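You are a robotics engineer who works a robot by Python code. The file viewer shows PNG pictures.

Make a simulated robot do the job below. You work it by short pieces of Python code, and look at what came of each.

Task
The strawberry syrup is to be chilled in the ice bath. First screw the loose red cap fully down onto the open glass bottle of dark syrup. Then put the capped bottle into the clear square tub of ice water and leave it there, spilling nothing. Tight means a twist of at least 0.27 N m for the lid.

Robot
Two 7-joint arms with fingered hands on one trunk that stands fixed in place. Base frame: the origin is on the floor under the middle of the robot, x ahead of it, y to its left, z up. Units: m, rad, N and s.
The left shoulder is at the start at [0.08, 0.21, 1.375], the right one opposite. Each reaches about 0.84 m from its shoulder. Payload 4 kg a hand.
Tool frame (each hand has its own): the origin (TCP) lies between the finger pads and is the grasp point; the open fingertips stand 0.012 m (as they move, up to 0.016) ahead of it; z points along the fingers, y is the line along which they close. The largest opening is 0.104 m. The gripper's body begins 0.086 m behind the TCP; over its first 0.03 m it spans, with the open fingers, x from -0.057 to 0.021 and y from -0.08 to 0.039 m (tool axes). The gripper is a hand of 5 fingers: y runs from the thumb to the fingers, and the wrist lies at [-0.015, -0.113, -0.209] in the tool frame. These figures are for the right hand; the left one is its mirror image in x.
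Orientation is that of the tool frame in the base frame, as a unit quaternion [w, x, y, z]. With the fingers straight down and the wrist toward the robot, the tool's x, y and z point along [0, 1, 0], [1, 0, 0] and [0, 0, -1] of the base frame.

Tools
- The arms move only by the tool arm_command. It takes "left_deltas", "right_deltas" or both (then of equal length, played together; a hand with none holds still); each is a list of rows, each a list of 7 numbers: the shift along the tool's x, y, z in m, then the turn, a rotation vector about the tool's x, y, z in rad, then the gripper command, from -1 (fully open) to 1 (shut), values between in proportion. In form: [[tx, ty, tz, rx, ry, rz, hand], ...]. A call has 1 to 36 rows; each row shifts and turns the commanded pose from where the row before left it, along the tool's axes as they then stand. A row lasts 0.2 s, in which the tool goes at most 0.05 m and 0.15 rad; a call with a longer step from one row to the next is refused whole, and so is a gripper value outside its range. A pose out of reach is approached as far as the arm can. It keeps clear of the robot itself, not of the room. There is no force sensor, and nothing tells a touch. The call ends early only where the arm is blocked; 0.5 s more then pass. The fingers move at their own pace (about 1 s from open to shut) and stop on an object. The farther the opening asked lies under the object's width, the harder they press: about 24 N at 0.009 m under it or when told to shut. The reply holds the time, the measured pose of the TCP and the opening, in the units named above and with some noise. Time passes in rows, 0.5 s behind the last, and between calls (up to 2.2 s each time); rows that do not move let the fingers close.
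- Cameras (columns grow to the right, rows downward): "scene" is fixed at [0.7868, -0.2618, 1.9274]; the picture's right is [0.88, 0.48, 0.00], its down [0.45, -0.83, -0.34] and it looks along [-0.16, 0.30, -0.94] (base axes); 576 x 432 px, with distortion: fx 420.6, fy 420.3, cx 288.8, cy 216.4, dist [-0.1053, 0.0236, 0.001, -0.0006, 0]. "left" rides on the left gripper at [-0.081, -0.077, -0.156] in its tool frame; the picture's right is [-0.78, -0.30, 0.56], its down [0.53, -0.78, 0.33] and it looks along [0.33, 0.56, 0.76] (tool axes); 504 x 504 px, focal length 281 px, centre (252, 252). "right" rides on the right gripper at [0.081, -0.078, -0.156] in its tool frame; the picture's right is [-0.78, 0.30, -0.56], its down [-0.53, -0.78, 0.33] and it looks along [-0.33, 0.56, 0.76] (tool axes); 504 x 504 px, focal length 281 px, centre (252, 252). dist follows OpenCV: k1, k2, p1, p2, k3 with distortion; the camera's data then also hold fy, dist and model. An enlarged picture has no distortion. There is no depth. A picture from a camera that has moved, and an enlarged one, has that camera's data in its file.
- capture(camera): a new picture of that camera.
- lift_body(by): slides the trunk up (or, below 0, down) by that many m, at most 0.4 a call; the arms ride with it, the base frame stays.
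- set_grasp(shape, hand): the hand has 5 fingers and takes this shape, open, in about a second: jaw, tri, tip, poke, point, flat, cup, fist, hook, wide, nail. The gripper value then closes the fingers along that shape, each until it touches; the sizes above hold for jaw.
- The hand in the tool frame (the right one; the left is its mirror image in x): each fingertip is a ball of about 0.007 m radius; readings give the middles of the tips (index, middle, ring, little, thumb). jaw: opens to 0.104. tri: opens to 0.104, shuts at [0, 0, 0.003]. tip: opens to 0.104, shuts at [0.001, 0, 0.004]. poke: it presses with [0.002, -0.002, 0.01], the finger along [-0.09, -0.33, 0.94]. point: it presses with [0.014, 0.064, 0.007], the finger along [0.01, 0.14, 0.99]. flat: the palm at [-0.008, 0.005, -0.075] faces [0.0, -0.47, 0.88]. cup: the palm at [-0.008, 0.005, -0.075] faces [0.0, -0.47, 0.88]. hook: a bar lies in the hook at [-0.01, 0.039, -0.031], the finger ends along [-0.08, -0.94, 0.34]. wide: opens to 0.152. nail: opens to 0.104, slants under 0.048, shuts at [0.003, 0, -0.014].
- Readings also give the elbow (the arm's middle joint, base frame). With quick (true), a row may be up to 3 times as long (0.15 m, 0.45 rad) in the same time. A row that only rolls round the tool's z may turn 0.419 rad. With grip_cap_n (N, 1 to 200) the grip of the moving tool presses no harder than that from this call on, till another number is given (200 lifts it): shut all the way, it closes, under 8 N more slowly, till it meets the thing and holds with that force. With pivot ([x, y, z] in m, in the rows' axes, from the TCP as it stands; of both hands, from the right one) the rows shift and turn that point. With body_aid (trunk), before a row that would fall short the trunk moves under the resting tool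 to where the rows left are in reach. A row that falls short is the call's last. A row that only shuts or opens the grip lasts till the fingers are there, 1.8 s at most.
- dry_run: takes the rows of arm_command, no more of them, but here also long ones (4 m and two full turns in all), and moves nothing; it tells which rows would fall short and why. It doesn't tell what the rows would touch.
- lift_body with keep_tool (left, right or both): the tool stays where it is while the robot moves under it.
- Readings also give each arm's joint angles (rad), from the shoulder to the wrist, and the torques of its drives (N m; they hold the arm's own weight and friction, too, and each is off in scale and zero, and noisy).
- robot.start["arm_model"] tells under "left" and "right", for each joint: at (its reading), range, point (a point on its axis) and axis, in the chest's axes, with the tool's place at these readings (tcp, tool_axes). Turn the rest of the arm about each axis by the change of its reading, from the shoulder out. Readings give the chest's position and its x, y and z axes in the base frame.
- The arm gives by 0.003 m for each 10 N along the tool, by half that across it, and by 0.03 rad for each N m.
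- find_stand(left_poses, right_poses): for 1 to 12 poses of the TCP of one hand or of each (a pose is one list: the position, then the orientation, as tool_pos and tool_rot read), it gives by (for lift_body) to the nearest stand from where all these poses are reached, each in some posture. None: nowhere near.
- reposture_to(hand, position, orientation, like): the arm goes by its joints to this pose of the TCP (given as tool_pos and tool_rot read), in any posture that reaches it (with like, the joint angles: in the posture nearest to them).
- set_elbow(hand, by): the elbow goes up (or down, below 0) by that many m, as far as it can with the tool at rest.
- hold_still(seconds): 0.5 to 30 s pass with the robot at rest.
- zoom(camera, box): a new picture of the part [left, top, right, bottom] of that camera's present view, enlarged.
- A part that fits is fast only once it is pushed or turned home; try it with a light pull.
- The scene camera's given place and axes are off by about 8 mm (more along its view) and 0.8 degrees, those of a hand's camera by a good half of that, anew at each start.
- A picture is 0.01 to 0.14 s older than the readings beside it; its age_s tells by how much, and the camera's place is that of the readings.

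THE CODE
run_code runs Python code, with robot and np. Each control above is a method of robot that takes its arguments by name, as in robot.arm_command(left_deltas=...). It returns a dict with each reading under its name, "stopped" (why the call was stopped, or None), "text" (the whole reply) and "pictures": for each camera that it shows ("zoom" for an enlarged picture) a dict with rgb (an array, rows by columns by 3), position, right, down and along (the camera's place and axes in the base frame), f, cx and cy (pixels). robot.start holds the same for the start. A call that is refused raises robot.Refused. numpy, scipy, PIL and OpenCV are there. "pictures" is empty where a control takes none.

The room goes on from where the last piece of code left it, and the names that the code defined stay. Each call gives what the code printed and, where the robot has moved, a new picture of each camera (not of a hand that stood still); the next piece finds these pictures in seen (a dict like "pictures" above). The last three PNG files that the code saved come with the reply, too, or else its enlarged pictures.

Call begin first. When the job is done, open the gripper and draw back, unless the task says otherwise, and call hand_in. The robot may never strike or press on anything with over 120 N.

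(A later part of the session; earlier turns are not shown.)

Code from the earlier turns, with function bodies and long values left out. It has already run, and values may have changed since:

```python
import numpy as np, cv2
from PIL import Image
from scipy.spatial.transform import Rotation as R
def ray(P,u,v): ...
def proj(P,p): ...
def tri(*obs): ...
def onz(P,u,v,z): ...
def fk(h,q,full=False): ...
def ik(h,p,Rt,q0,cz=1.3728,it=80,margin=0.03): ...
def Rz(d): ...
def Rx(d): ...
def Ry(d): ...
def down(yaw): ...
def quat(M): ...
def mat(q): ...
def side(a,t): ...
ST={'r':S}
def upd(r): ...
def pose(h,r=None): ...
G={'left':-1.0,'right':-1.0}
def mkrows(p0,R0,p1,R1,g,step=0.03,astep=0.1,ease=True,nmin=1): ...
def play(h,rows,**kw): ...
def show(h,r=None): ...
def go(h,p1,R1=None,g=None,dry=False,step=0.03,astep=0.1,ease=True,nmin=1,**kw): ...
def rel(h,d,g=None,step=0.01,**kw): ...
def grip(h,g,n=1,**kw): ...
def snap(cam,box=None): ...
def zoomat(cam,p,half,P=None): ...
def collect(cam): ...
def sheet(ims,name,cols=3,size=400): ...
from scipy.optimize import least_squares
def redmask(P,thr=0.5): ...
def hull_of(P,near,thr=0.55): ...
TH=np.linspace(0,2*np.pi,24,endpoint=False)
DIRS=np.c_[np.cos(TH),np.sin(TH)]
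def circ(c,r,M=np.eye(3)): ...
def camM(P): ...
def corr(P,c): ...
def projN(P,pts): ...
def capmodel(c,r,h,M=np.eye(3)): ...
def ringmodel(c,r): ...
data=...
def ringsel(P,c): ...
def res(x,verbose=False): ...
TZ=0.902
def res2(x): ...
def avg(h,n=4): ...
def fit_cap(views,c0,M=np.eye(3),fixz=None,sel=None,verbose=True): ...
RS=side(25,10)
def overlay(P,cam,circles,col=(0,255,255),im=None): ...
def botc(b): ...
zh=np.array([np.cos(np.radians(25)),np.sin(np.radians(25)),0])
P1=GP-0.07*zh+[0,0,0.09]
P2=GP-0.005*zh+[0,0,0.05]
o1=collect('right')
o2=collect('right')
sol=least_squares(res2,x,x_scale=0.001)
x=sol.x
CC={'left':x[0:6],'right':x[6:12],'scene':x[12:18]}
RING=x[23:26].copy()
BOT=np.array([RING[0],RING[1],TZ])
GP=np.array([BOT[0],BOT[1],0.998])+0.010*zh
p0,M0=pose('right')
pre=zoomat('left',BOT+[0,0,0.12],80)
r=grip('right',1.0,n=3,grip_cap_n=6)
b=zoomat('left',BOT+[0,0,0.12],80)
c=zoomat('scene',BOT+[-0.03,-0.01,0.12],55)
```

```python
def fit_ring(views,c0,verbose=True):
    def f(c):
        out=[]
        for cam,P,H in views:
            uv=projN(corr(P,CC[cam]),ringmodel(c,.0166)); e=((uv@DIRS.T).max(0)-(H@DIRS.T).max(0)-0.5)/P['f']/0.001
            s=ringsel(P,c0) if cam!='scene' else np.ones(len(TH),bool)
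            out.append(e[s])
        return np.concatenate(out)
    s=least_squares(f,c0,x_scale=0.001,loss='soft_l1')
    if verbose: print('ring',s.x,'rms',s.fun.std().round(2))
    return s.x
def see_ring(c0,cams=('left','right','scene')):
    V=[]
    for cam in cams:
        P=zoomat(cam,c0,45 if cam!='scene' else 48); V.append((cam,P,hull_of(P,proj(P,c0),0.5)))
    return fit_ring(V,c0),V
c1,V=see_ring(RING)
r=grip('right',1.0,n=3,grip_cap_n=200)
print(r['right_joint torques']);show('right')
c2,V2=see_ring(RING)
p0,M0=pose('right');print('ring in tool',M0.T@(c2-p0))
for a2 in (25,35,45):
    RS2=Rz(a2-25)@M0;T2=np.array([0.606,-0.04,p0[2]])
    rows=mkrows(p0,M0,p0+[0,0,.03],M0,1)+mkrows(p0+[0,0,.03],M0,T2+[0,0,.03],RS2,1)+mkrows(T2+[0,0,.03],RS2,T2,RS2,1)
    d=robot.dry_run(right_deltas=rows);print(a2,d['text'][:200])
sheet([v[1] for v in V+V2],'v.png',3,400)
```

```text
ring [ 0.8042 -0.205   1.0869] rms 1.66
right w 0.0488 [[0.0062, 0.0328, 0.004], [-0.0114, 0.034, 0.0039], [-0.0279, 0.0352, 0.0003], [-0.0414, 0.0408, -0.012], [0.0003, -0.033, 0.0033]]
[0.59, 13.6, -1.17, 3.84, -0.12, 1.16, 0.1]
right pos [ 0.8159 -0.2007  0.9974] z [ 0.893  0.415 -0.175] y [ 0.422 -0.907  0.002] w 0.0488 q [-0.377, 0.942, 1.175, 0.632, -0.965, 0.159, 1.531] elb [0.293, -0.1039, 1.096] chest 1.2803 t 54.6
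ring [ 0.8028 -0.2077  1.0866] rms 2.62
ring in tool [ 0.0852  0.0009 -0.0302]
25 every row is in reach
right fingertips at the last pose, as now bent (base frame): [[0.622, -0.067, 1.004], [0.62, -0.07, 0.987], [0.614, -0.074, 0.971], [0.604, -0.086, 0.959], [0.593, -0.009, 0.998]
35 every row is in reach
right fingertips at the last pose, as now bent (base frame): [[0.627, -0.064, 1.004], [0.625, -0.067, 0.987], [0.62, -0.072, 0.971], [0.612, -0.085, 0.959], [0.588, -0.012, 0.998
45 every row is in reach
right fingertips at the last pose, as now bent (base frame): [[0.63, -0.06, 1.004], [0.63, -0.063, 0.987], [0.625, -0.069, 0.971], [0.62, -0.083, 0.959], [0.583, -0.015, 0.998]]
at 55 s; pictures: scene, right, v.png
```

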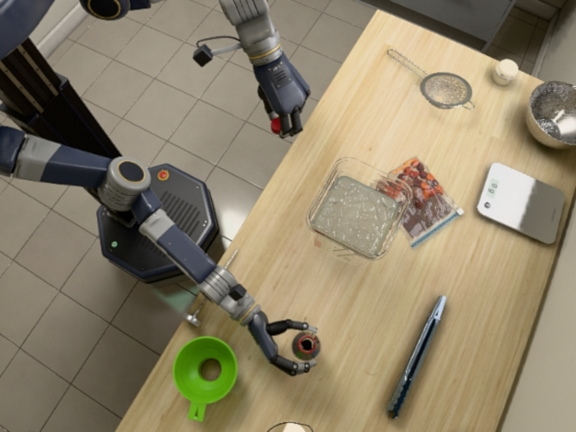

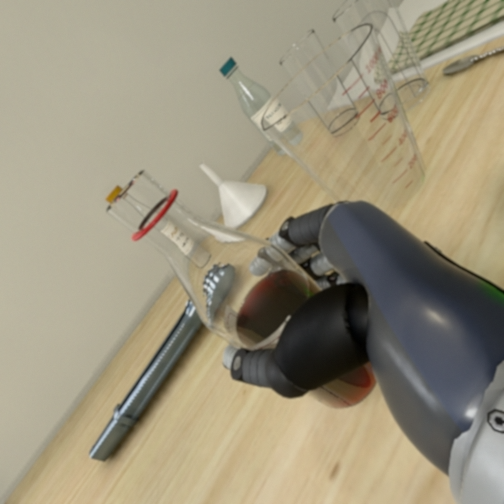

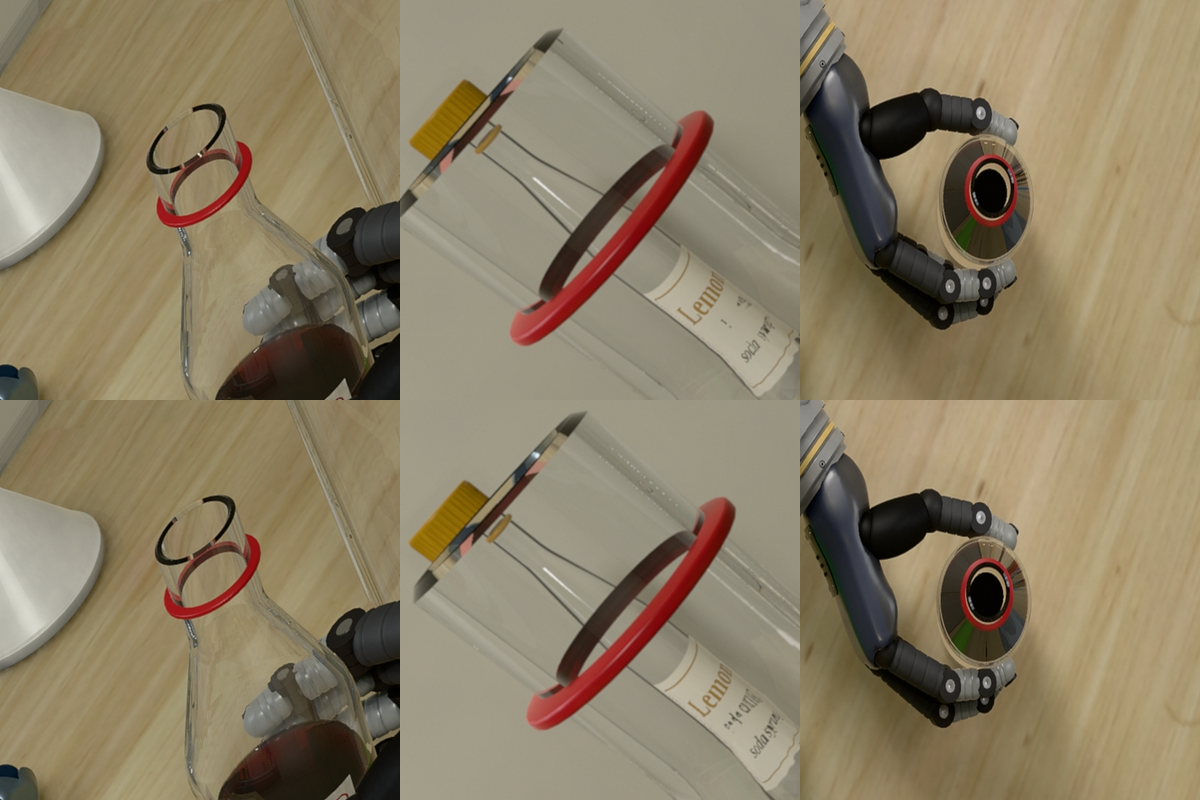

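```python
rel('right',[0,0,0.03],step=0.006)
print(ST['r']['right_joint torques'])
c3,V3=see_ring(c2+[0,0,.03]);p0,M0=pose('right');print('ring in tool',M0.T@(c3-p0))
b=zoomat('left',BOT+[0,0,0.13],80)
sheet([v[1] for v in V3]+[b],'v.png',2,450)
```

```text
right pos [ 0.8149 -0.2012  1.0281] z [ 0.893  0.415 -0.172] y [ 0.421 -0.907 -0.003] w 0.0412 q [-0.393, 0.902, 0.986, 0.752, -0.918, 0.021, 1.663] elb [0.2847, -0.1043, 1.0856] chest 1.2806 t 57.5
[0.22, 18.96, -2.2, 7.63, -0.06, 2.8, 0.13]
ring [ 0.7814 -0.222   1.1128] rms 39.63
ring in tool [ 0.0767  0.0044 -0.0532]
at 58 s; pictures: scene, right, v.png
```

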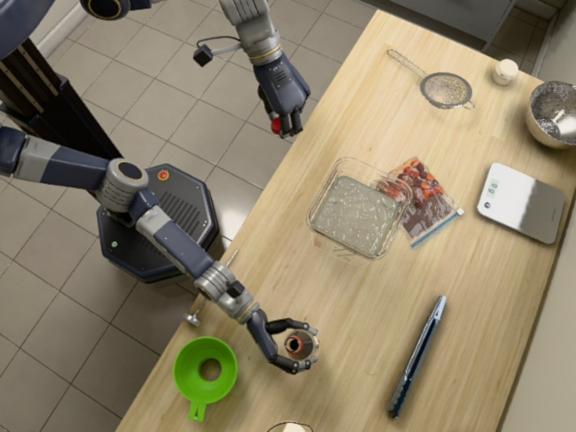

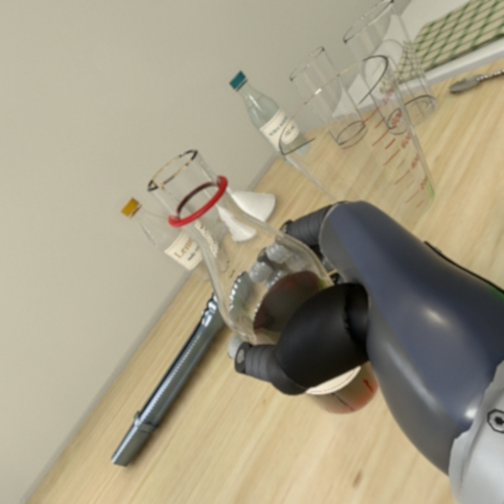

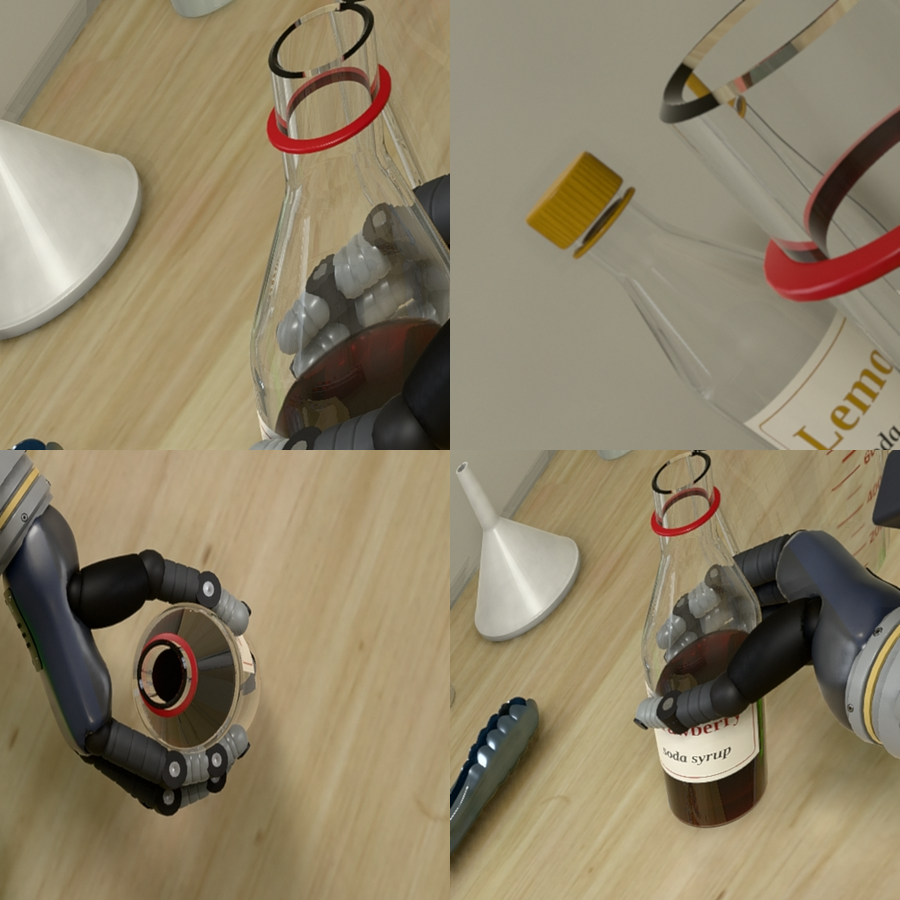

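```python
c3,V3=see_ring(np.array([0.781,-0.222,1.113]))
r=upd(robot.hold_still(seconds=1.0));print(r['right_grip_width'],r['right_fingertips'])
c4,V4=see_ring(c3)
b=zoomat('left',BOT+[0,0,0.13],80);br=snap('right',[130,130,400,430]); bs=zoomat('scene',BOT+[0,0,0.12],48)
Image.fromarray(b['rgb']).resize((1008,1008),Image.LANCZOS).save('b.png')
Image.fromarray(br['rgb']).save('br.png');Image.fromarray(bs['rgb']).save('bs.png')
```

```text
ring [ 0.7814 -0.2226  1.1165] rms 42.72
0.0414 [[0.0062, 0.0247, 0.0024], [-0.0103, 0.0272, 0.0036], [-0.0277, 0.0324, 0.0004], [-0.0416, 0.0364, -0.0121], [0.001, -0.0258, 0.0017]]
ring [ 0.7819 -0.2237  1.1166] rms 42.16
at 59 s; pictures: scene, b.png, br.png, bs.png
```

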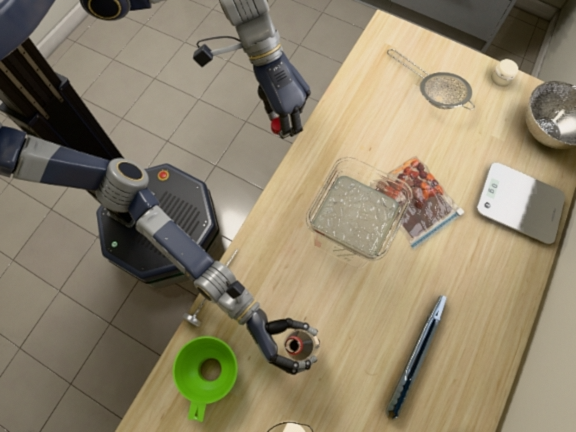

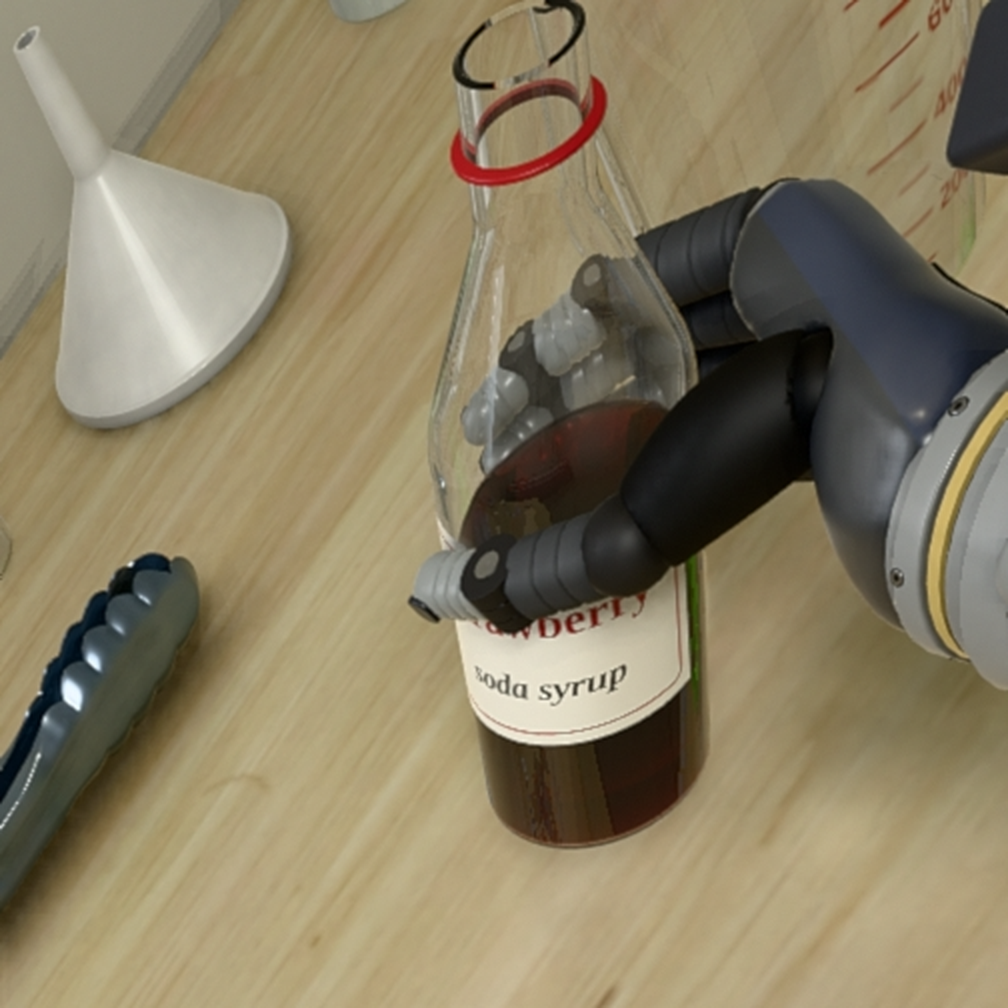

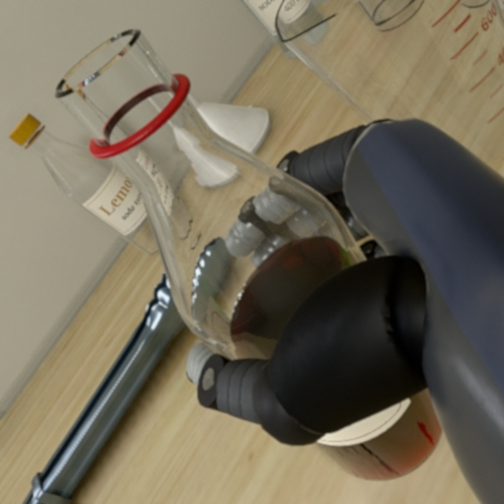

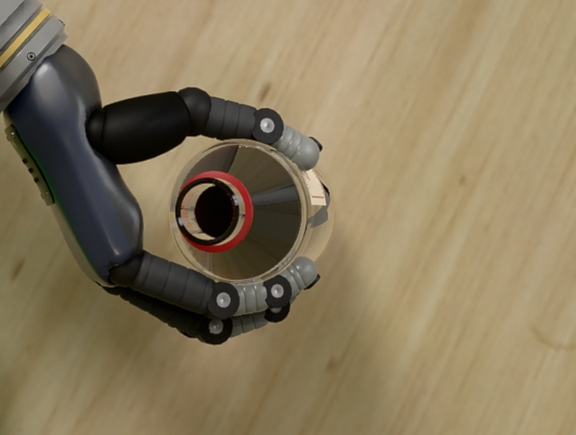

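```python
def axM(t): return R.from_rotvec([t[0],t[1],0]).as_matrix()
def ringmodelM(c,r,M):
    c=np.array(c);n=M[:,2];return np.vstack([circ(c+.0014*n,r-.001,M),circ(c,r,M),circ(c-.0014*n,r-.001,M)])
def polyd(uv,pts):
    A=uv;B=np.roll(uv,-1,0);out=[]
    for p in pts:
        t=np.clip(((p-A)*(B-A)).sum(1)/((B-A)**2).sum(1),0,1);out.append(np.linalg.norm(A+t[:,None]*(B-A)-p,axis=1).min())
    return np.array(out)
def fit_bottle(ringviews,botpts,c0,t0=(0,0)):
    def f(v):
        M=axM(v[3:5]);out=[]
        for cam,P,H in ringviews:
            uv=projN(corr(P,CC[cam]),ringmodelM(v[:3],.0166,M)); e=((uv@DIRS.T).max(0)-(H@DIRS.T).max(0)-0.5)/P['f']/0.002
            s=ringsel(P,c0) if cam!='scene' else np.ones(len(TH),bool)
            out.append(e[s]*(0.3 if cam=='right' else 1))
        for cam,P,pts in botpts:
            uv=projN(corr(P,CC[cam]),circ(v[:3]-0.183*M[:,2],.0312,M)); out.append(polyd(uv,np.array(pts,float))/P['f']/0.002)
        return np.concatenate(out)
    s=least_squares(f,np.r_[c0,t0],x_scale=[.001]*3+[.01]*2,loss='soft_l1');M=axM(s.x[3:5])
    print('ring',s.x[:3],'axis',M[:,2],'tilt',np.degrees(np.arccos(M[2,2])).round(1),'bottom',s.x[:3]-0.184*M[:,2],'rms',s.fun.std().round(2))
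    return s.x[:3],M
rv=[('left',b,hull_of(b,np.array([265,70]),.5)),('right',br,hull_of(br,np.array([140,125]),.5)),('scene',bs,hull_of(bs,np.array([215,210]),.5))]
bp=[('left',b,np.array([(490,810),(520,835),(580,848),(640,832),(690,797),(708,755)])/2),('right',br,[(340,468),(390,481),(420,465),(440,435)])]
cR,MB=fit_bottle(rv,bp,c4,(0.08,-0.15))
def ovb(P,cam,cR,M,im=None):
    Q=corr(P,CC[cam]);im=P['rgb'].copy() if im is None else im
    for h,r in [(-.184,.032),(-.054,.032),(0,.0166),(.017,.013)]:
        for u,v in projN(Q,circ(cR+h*M[:,2],r,M)): cv2.circle(im,(int(round(u)),int(round(v))),1,(0,255,255),-1)
    return im
sheet([ovb(P,cam,cR,MB) for cam,P,_ in rv],'v.png',3,500)
p0,M0=pose('right');print('in tool',M0.T@(cR-p0),M0.T@MB[:,2])
```

```text
ring [ 0.7811 -0.224   1.1108] axis [-0.1309 -0.1392  0.9816] tilt 11.0 bottom [ 0.8052 -0.1984  0.9302] rms 0.85
in tool [ 0.0745  0.0059 -0.0539] [ 0.9366  0.0677 -0.3438]
at 59 s; pictures: v.png
```

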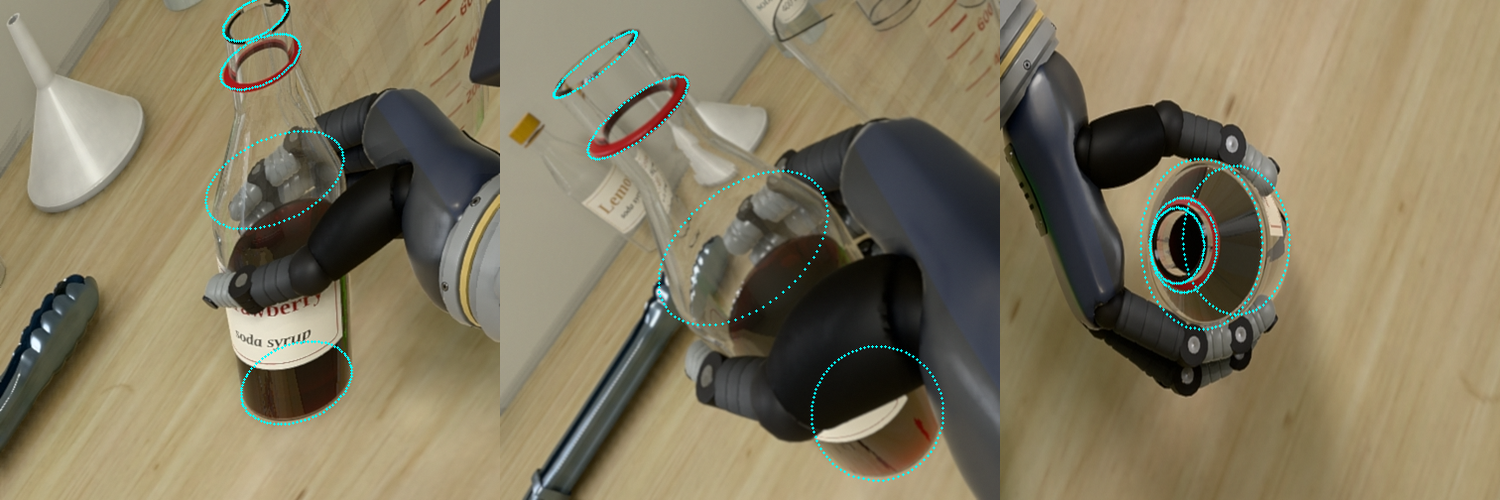

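```python
def align(a,b=np.array([0,0,1.])):
    v=np.cross(a,b);s=np.linalg.norm(v); return R.from_rotvec(v/s*np.arctan2(s,a@b)).as_matrix() if s>1e-9 else np.eye(3)
bt_ring=M0.T@(cR-p0);bt_ax=M0.T@MB[:,2];bt_bot=bt_ring-0.184*bt_ax
Mup=align(MB[:,2])@M0
pA=np.array([0.79,-0.20,0.935])-Mup@bt_bot
MT=Rz(8)@Mup; BT=np.array([0.60,-0.04,TZ]); pB=BT+[0,0,.03]-MT@bt_bot
rows=mkrows(p0,M0,pA,Mup,1)+mkrows(pA,Mup,pB,MT,1)+mkrows(pB,MT,pB-[0,0,.035],MT,1)
print(robot.dry_run(right_deltas=rows)['text'])
go('right',pA,Mup,step=0.01,astep=0.04)
go('right',(pA+pB)/2,Rz(4)@Mup,step=0.018,astep=0.04)
```

```text
every row is in reach
right fingertips at the last pose, as now bent (base frame): [[0.637, -0.044, 0.998], [0.635, -0.05, 0.983], [0.631, -0.061, 0.968], [0.619, -0.073, 0.959], [0.607, -0.003, 0.99]]
right pos [ 0.8115 -0.1888  1.0301] z [ 0.858  0.377 -0.349] y [ 0.425 -0.903  0.068] w 0.0409 q [-0.449, 0.932, 0.981, 0.824, -1.004, -0.162, 1.576] elb [0.2854, -0.0933, 1.0892] chest 1.2805 t 60.7
right pos [ 0.7182 -0.1085  1.0277] z [ 0.833  0.436 -0.34 ] y [ 0.485 -0.872  0.068] w 0.0409 q [-0.829, 0.654, 0.969, 1.265, -0.826, -0.339, 1.609] elb [0.1846, -0.0715, 1.0335] chest 1.278 t 63.8
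at 64 s; pictures: scene, right
```

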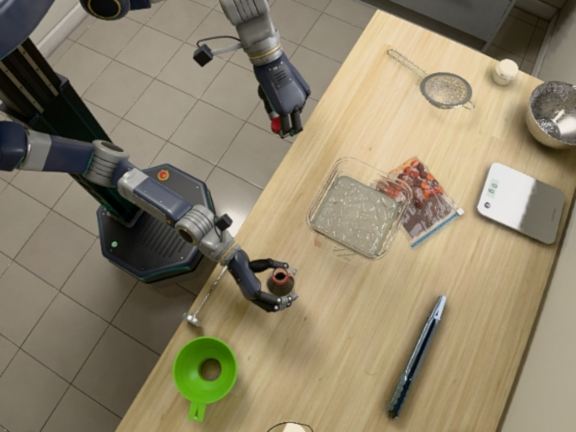

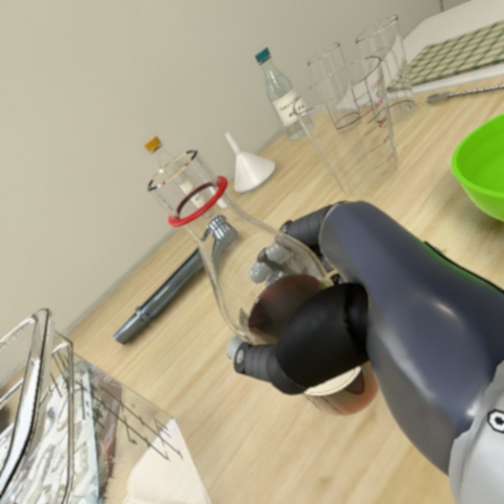

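```python
go('right',pB,MT,step=0.018,astep=0.04)
print(ST['r']['right_joint torques'])
p0,M0=pose('right');cR=p0+M0@bt_ring
b=zoomat('left',cR-[0,0,0.09],110);br=snap('right',[130,130,400,430]); bs=zoomat('scene',cR-[0,0,0.08],48)
Mb=axM([0,0]);
sheet([ovb(b,'left',cR,Mb) if b is not None else None,ovb(br,'right',cR,Mb),ovb(bs,'scene',cR,Mb)],'v.png',3,500)
```

```text
right pos [ 0.6198 -0.0256  1.0279] z [ 0.795  0.497 -0.348] y [ 0.549 -0.833  0.063] w 0.0414 q [-1.314, 0.469, 1.108, 1.55, -1.009, -0.503, 1.892] elb [0.0961, -0.0817, 1.0082] chest 1.2793 t 66.3
[0.52, 9.07, -1.85, 9.22, -0.76, 2.24, 0.16]
at 66 s; pictures: scene, right, v.png
```

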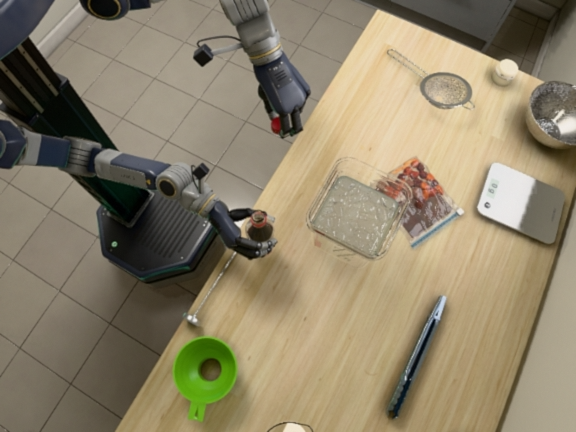

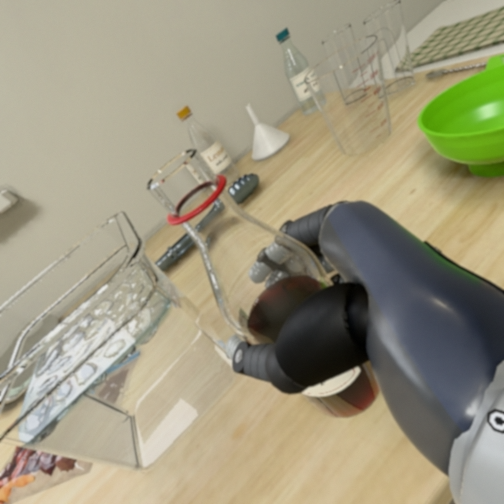

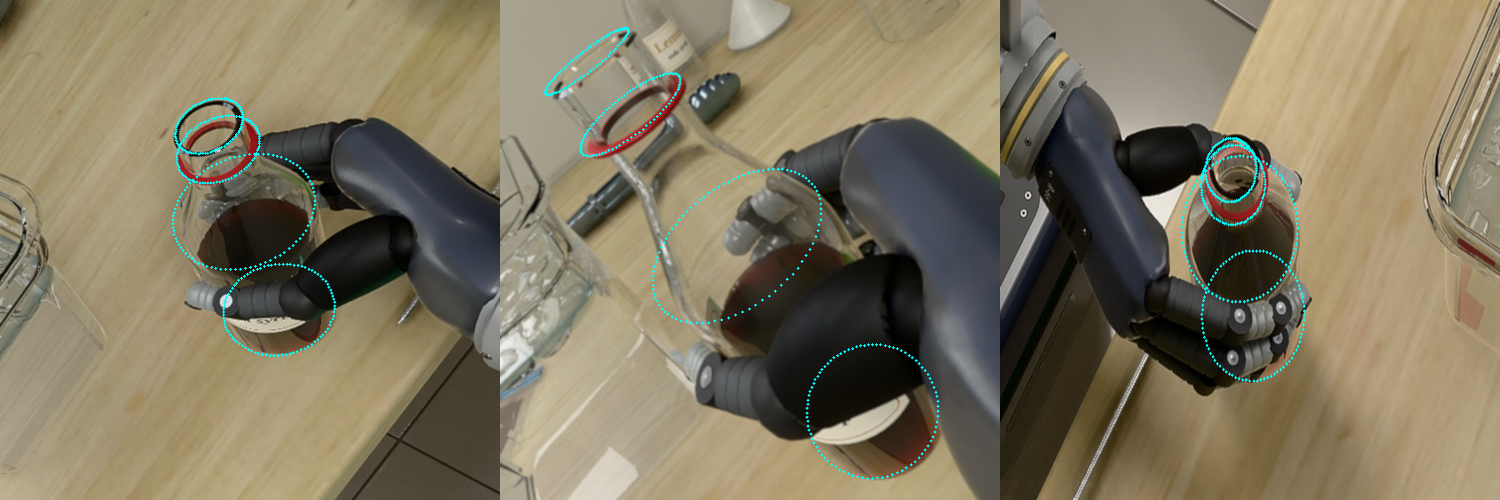

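```python
rel('right',[0,0,-0.022],step=0.006);t0=np.array(ST['r']['right_joint torques']);print(t0)
for i in range(10):
    p0,M0=pose('right')
    r=play('right',[list(M0.T@[0,0,-0.0015])+[0,0,0,1],[0,0,0,0,0,0,1]])
    tq=np.array(r['right_joint torques']);print(r['right_tool_pos'],tq,r['right_grip_width'])
    if tq[3]<t0[3]-2.7: break
```

```text
right pos [ 0.6201 -0.0261  1.0059] z [ 0.794  0.498 -0.348] y [ 0.55  -0.832  0.064] w 0.0417 q [-1.332, 0.449, 1.141, 1.499, -1.087, -0.454, 1.998] elb [0.0901, -0.0872, 1.008] chest 1.2793 t 67.8
[-0.04  8.49 -2.09  9.02 -0.82  2.21  0.17]
[0.6204, -0.0276, 1.0029] [ 0.28  8.41 -1.86  9.2  -0.81  2.22  0.18] 0.0415
[0.62, -0.027, 1.0014] [ 0.05  8.8  -1.89  9.21 -0.83  2.2   0.19] 0.0418
[0.6196, -0.0264, 1.0014] [ 0.2   8.68 -1.95  9.16 -0.86  2.21  0.15] 0.0418
[0.6199, -0.0268, 1.0002] [ 0.09  8.53 -1.68  9.2  -0.85  2.15  0.19] 0.0418
[0.6197, -0.027, 0.9999] [ 0.28  8.03 -1.68  8.11 -0.66  1.63  0.01] 0.0414
[0.6185, -0.0261, 0.9995] [ 0.16  7.24 -1.46  6.67 -0.62  1.26 -0.06] 0.0414
[0.6183, -0.026, 0.9991] [ 0.23  6.32 -0.63  4.39 -0.45  0.61 -0.17] 0.0415
at 72 s; pictures: scene, right
```

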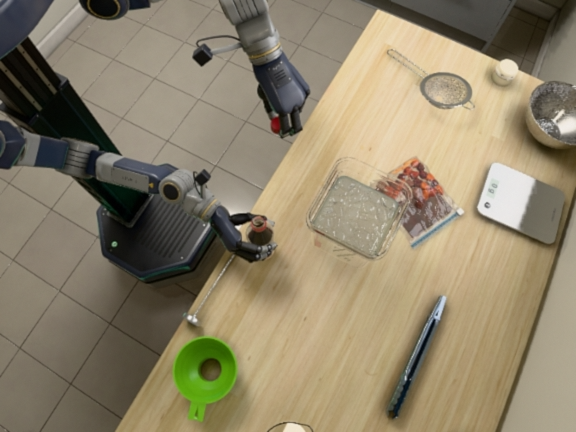

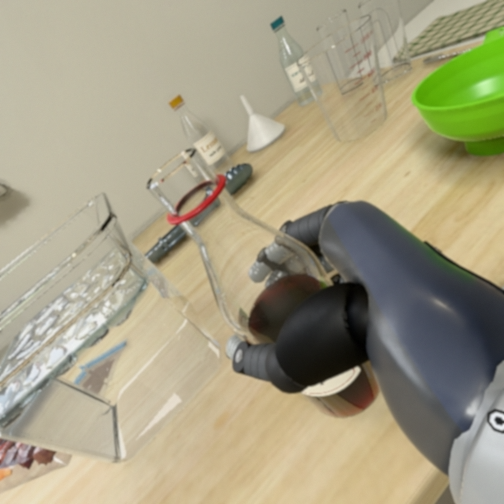

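```python
p0,M0=pose('right');cR=p0+M0@bt_ring;print(cR)
cR,V=see_ring(cR)
above=np.array([cR[0],cR[1],1.16])
pl,Ml=pose('left')
for y0 in (55,45):
    rows=mkrows(pl,Ml,above+[0,0,.03],down(y0),1)+mkrows(above+[0,0,.03],down(y0),above-[0,0,.05],down(y0),1)+mkrows(above-[0,0,.05],down(y0),above-[0,0,.055],down(-95),1)
    print(y0,robot.dry_run(left_deltas=rows)['text'][:400])
sheet([v[1] for v in V],'v.png',3,400)
```

```text
[ 0.5975 -0.0398  1.0878]
ring [ 0.5991 -0.0417  1.086 ] rms 3.51
Traceback (most recent call last):
  File "code29", line 8, in <module>
    print(y0,robot.dry_run(left_deltas=rows)['text'][:400])
             ~~~~~~~~~~~~~^^^^^^^^^^^^^^^^^^
Refused: the rows must be a list of 1 to 36 entries
at 72 s; pictures: 197_zoom.png, 199_zoom.png, 201_zoom.png
```

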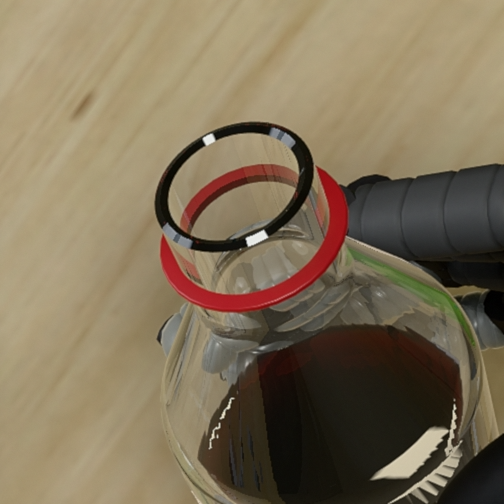

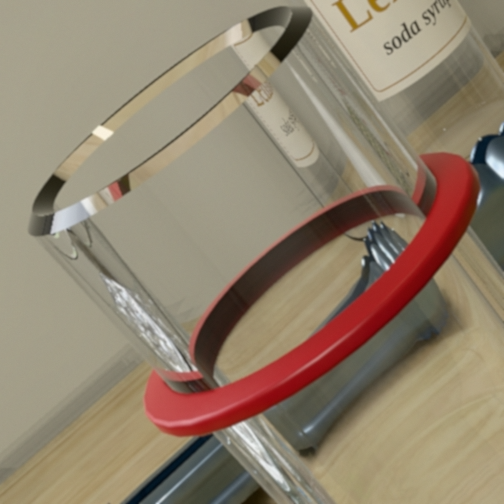

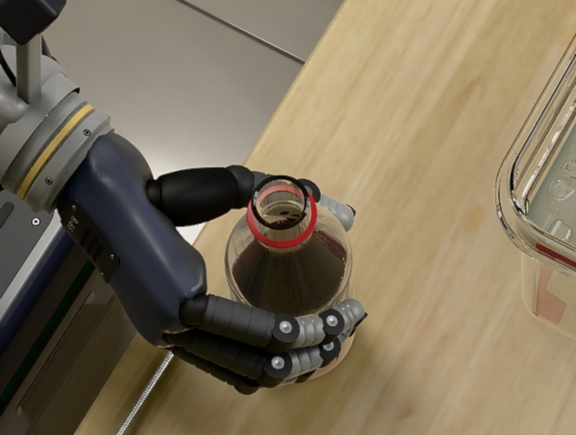

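```python
def dry(h,way,g=None):
    p,M=pose(h);rows=[];g=G[h] if g is None else g
    for p1,M1 in way:
        rows+=mkrows(p,M,p1,M1,g,step=0.1,astep=0.4,ease=False);p,M=np.array(p1),M1
    t=robot.dry_run(**{h+'_deltas':rows})['text'];print(len(rows),'rows:',t[:600]);return t
for y0 in (55,45):
    dry('left',[(above+[0,0,.03],down(y0)),(above-[0,0,.05],down(y0)),(above-[0,0,.055],down(-95))])
```

```text
12 rows: every row is in reach
left fingertips at the last pose, as now bent (base frame): [[0.589, -0.065, 1.102], [0.607, -0.066, 1.102], [0.625, -0.043, 1.171], [0.637, -0.043, 1.177], [0.601, -0.025, 1.103]]
12 rows: every row is in reach
left fingertips at the last pose, as now bent (base frame): [[0.589, -0.065, 1.102], [0.607, -0.066, 1.102], [0.625, -0.043, 1.171], [0.637, -0.043, 1.177], [0.601, -0.025, 1.103]]
at 72 s; pictures: scene
```

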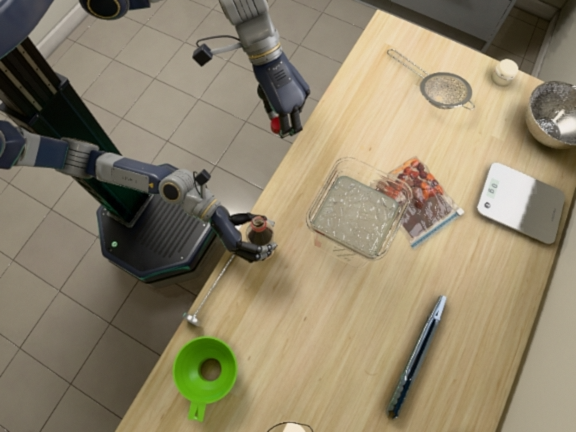

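```python
Y0=48
go('left',above+[0,0,.03],down(Y0),step=0.035,astep=0.12);show('right')
go('left',[cR[0],cR[1],1.135],down(Y0),step=0.012);show('right')
MOUTH=cR+[0,0,0.017]
a=zoomat('left',MOUTH+[0,0,.012],55);b=zoomat('right',MOUTH+[0,0,.008],80)
sheet([a,b],'v.png',2,700)
```

```text
left pos [ 0.6004 -0.0438  1.1912] z [-0.001 -0.004 -1.   ] y [ 0.67   0.742 -0.004] w 0.0256 q [-0.316, 1.751, -1.403, 0.665, 0.883, -1.916, 1.63] elb [0.3652, 0.1377, 1.328] chest 1.2789 t 75.4
right pos [ 0.6184 -0.0282  0.9993] z [ 0.796  0.501 -0.34 ] y [ 0.551 -0.832  0.065] w 0.0414 q [-1.342, 0.438, 1.154, 1.482, -1.129, -0.435, 2.053] elb [0.0875, -0.0884, 1.0042] chest 1.2789 t 75.4
left pos [ 0.5979 -0.0419  1.1341] z [ 0.001 -0.003 -1.   ] y [ 0.672  0.741 -0.001] w 0.0239 q [-0.269, 1.635, -1.401, 0.768, 0.846, -1.876, 1.716] elb [0.3747, 0.1507, 1.2974] chest 1.2787 t 77.4
right pos [ 0.6185 -0.0283  0.9993] z [ 0.796  0.501 -0.338] y [ 0.551 -0.832  0.063] w 0.0415 q [-1.34, 0.438, 1.154, 1.482, -1.124, -0.435, 2.049] elb [0.0927, -0.0904, 1.0043] chest 1.2787 t 77.4
at 77 s; pictures: scene, left, v.png
```

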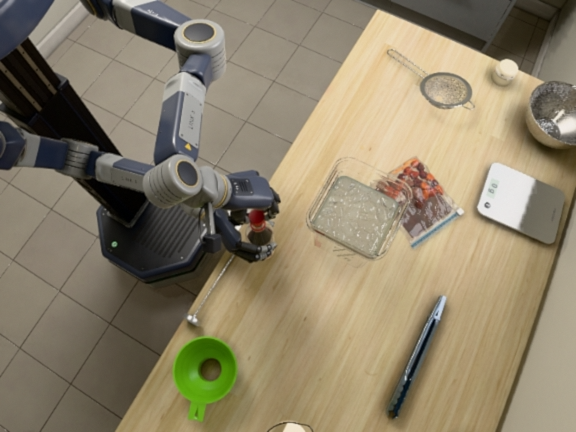

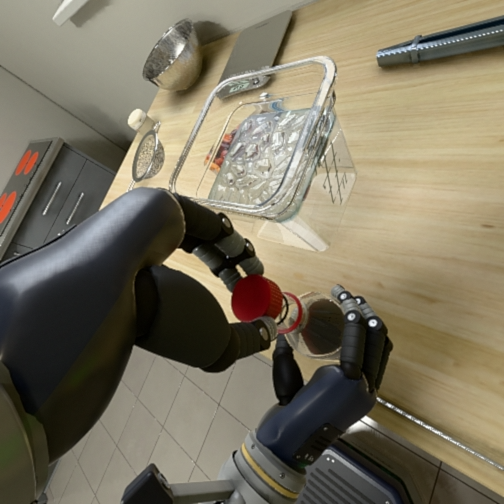

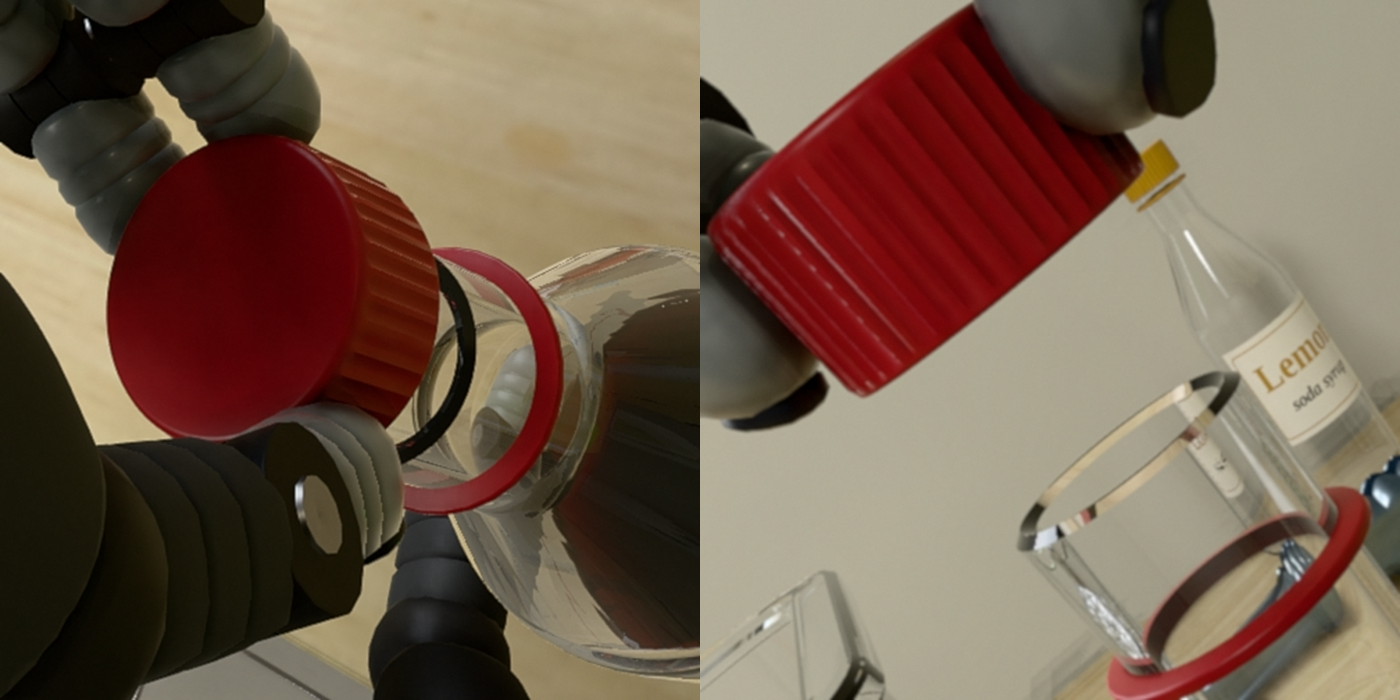

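```python
from scipy.spatial import ConvexHull
def contour_pts(P,thr=0.55):
    m=redmask(P,thr);m=cv2.morphologyEx(m,cv2.MORPH_CLOSE,np.ones((3,3),np.uint8))
    cs,_=cv2.findContours(m,cv2.RETR_LIST,cv2.CHAIN_APPROX_NONE)
    pts=np.vstack([c[:,0] for c in cs if len(c)>60]).astype(float)
    H,W=m.shape
    return pts[(pts[:,0]>2)&(pts[:,1]>2)&(pts[:,0]<W-3)&(pts[:,1]<H-3)]
def sdist(uv,pts):
    eq=ConvexHull(uv).equations
    return (np.array(pts)@eq[:,:2].T+eq[:,2]).max(1)
MH=0.017
def models(v):
    Mc=axM(v[3:5]);Mb=axM(v[8:10])
    return {'cap':capmodel(v[:3],.0163,.015,Mc),'ring':ringmodelM(v[5:8],.0166,Mb),'mouth':circ(v[5:8]+v[13]*Mb[:,2],v[14],Mb)}
def camv(cam,P,v):
    Q=corr(P,CC[cam])
    if cam=='right': Q['position']=Q['position']+v[10:13]
    return Q
def fit_rel(obs,v0,tp=0.03):
    def f(v):
        md=models(v);out=[]
        for cam,P,w,pts in obs:
            out.append(sdist(projN(camv(cam,P,v),md[w]),pts)/1.0*np.sqrt(min(1,12/len(pts))))
        out+=[v[10:13]/0.002,[(v[13]-MH)/0.0005,(v[14]-.0128)/0.0003],v[8:10]/tp]
        return np.concatenate(out)
    s=least_squares(f,v0,x_scale=[.001]*3+[.01]*2+[.001]*3+[.01]*2+[.001]*5,loss='soft_l1');v=s.x
    Mc=axM(v[3:5]);Mb=axM(v[8:10]);cb=v[:3]-.015*Mc[:,2];mo=v[5:8]+v[13]*Mb[:,2]
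    d=cb-mo;h=d@Mb[:,2]
    print('cap top',v[:3],'axis',Mc[:,2],'| mouth',mo,'axis',Mb[:,2],'| gap %.4f'%h,'lateral',d-h*Mb[:,2],'rms %.2f'%s.fun.std(),v[10:])
    return v
def auto_obs(obs,v,tol=2.5):
    md=models(v);out=[]
    for cam,P,w,pts in obs:
        if w=='mouth': out.append((cam,P,w,pts));continue
        C=contour_pts(P);d=sdist(projN(camv(cam,P,v),md[w]),C)
        near=np.min(np.linalg.norm(C[:,None]-np.array(pts)[None],axis=2),axis=1)<22
        out.append((cam,P,w,C[(np.abs(d)<tol)&near][::3]))
    return out
def draw_rel(cam,P,v):
    im=cv2.resize(P['rgb'],None,fx=2,fy=2,interpolation=cv2.INTER_CUBIC)
    for w,m in models(v).items():
        for u,vv in projN(camv(cam,P,v),m): cv2.circle(im,(int(round(2*u+.5)),int(round(2*vv+.5))),1,(0,255,255),-1)
    return im
k=504/700
def sc_(p,ox=0): return (np.array(p,float)-[ox,0])*k
obs=[('left',a,'cap',sc_([(107,310),(113,365),(140,415),(112,262),(140,200),(180,162),(260,135),(340,162),(385,187),(415,213),(435,260),(438,310),(428,360),(405,405)])),
('left',a,'ring',sc_([(470,249),(520,275),(550,320),(562,375),(552,430),(520,480),(470,508),(425,514)])),
('left',a,'mouth',sc_([(455,272),(472,305),(476,345),(466,395),(440,435),(410,458)])),
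('right',b,'cap',sc_([(780,152),(850,90),(930,30),(712,245),(790,325),(855,392),(900,378),(1000,305),(1100,222),(1140,175)],700)),
('right',b,'ring',sc_([(1108,680),(1215,675),(1280,630),(1345,572),(1371,515),(1355,491)],700)),
('right',b,'mouth',sc_([(1017,545),(1030,510),(1100,444),(1170,392),(1220,371),(1241,378),(1030,551)],700))]
pl,Ml=pose('left')
v=np.r_[pl+Ml@[0,0,-.0035],0,0,cR,0,0,0,0,0,MH,.0128]
v=fit_rel(obs,v);v=fit_rel(auto_obs(obs,v),v)
print('cap in tool',Ml.T@(v[:3]-pl),Ml.T@axM(v[3:5])[:,2])
sheet([draw_rel('left',a,v),draw_rel('right',b,v)],'v.png',2,700)
```

```text
cap top [ 0.5986 -0.0422  1.137 ] axis [-0.0437  0.0086  0.999 ] | mouth [ 0.5978 -0.0409  1.1044] axis [ 0.0225 -0.0128  0.9997] | gap 0.0176 lateral [ 0.0011 -0.0012 -0.    ] rms 2.09 [0.0042 0.     0.0002 0.0162 0.0135]
cap top [ 0.5988 -0.0415  1.1361] axis [-0.033   0.0164  0.9993] | mouth [ 0.5977 -0.0404  1.1033] axis [0.0096 0.0148 0.9998] | gap 0.0177 lateral [ 0.0014 -0.0016  0.    ] rms 0.52 [ 0.004   0.0005 -0.0006  0.0159  0.0136]
cap in tool [-0.0004  0.0009 -0.002 ] [ 0.0329 -0.0112 -0.9994]
at 77 s; pictures: v.png
```

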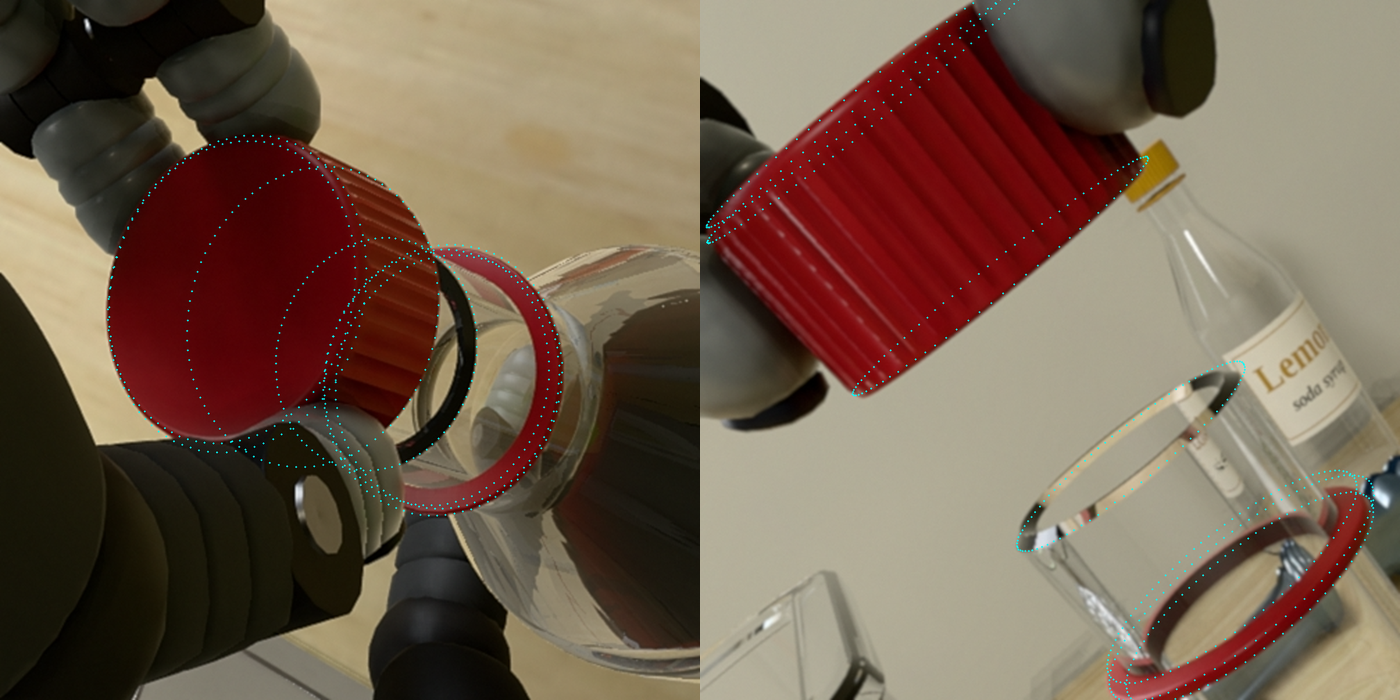

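```python
def nudge(h,d,n=4,settle=2,g=None):
    p,M=pose(h);g=G[h] if g is None else g
    rows=[[float(t) for t in M.T@np.array(d)/n]+[0,0,0,g]]*n+[[0,0,0,0,0,0,g]]*settle
    r=play(h,rows);print(h,r[h+'_tool_pos'],'tq',r[h+'_joint torques'],'w',r[h+'_grip_width']);return r
nudge('left',[-0.0012,0.0014,-0.0145],n=6)
a=zoomat('left',MOUTH,50);b=zoomat('right',MOUTH,70)
sheet([a,b],'v.png',2,700)
```

```text
left [0.5972, -0.0413, 1.1219] tq [0.21, 16.72, 2.28, 0.4, -0.76, -0.09, 0.03] w 0.0244
at 79 s; pictures: scene, left, v.png
```

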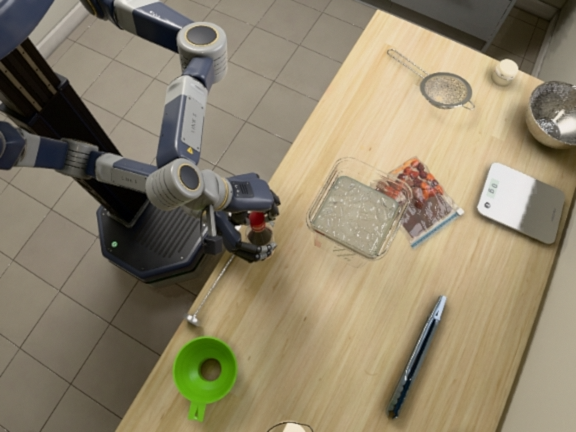

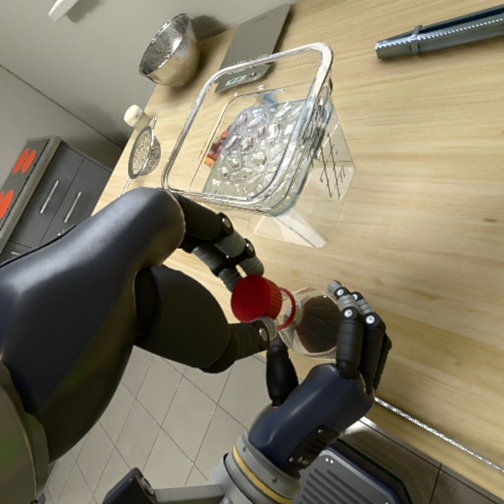

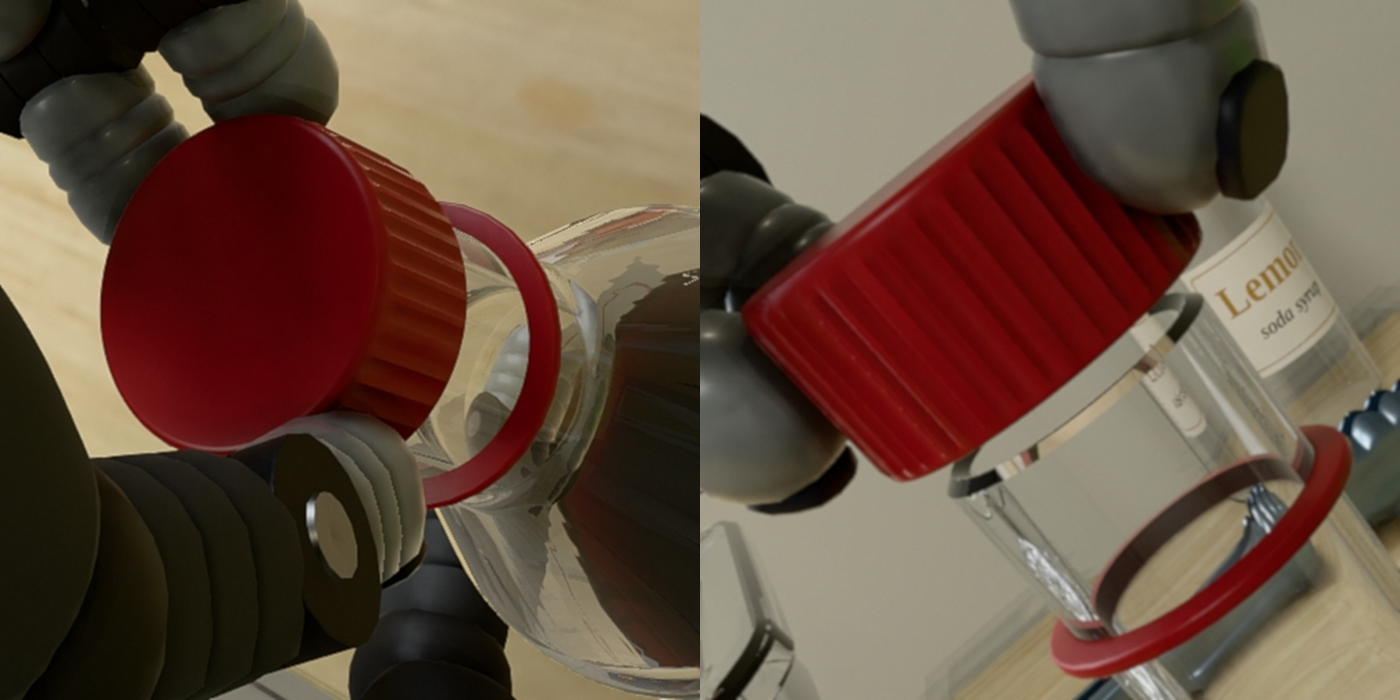

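```python
obs=[('left',a,'cap',sc_([(100,310),(108,370),(140,422),(105,255),(135,190),(180,145),(260,115),(350,143),(400,172),(435,205),(460,260),(465,320),(450,380),(420,425)])),
('left',a,'ring',sc_([(465,204),(515,232),(548,280),(560,340),(552,400),(520,455),(470,496),(435,506)])),
('right',b,'cap',sc_([(850,212),(930,145),(1010,90),(745,315),(820,405),(890,476),(950,462),(1050,395),(1150,312),(1198,245)],700)),
('right',b,'ring',sc_([(1051,652),(1080,678),(1160,655),(1250,595),(1320,520),(1353,455),(1330,426)],700)),
('right',b,'mouth',sc_([(947,488),(955,466),(1195,292),(1204,300),(958,497)],700))]
v[:3]+=[-0.0012,0.0014,-0.0135];MH=0.016
v=fit_rel(obs,v);v=fit_rel(auto_obs(obs,v),v)
pl,Ml=pose('left');print('cap in tool',Ml.T@(v[:3]-pl),Ml.T@axM(v[3:5])[:,2])
sheet([draw_rel('left',a,v),draw_rel('right',b,v)],'v.png',2,700)
```

```text
cap top [ 0.5989 -0.042   1.122 ] axis [-0.0297  0.0072  0.9995] | mouth [ 0.5995 -0.0418  1.1028] axis [ 0.0279 -0.0081  0.9996] | gap 0.0042 lateral [-0.0003 -0.0003  0.    ] rms 1.11 [ 0.003  -0.0006 -0.0005  0.0165  0.0135]
cap top [ 0.5989 -0.0415  1.1215] axis [-0.0395  0.0155  0.9991] | mouth [ 0.5993 -0.0415  1.102 ] axis [ 0.0234 -0.0098  0.9997] | gap 0.0044 lateral [ 0.0001 -0.0002 -0.    ] rms 0.36 [ 0.0026 -0.0003 -0.0012  0.0164  0.0135]
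cap in tool [-0.0014  0.001   0.0004] [ 0.0371 -0.0162 -0.9992]
at 79 s; pictures: v.png
```

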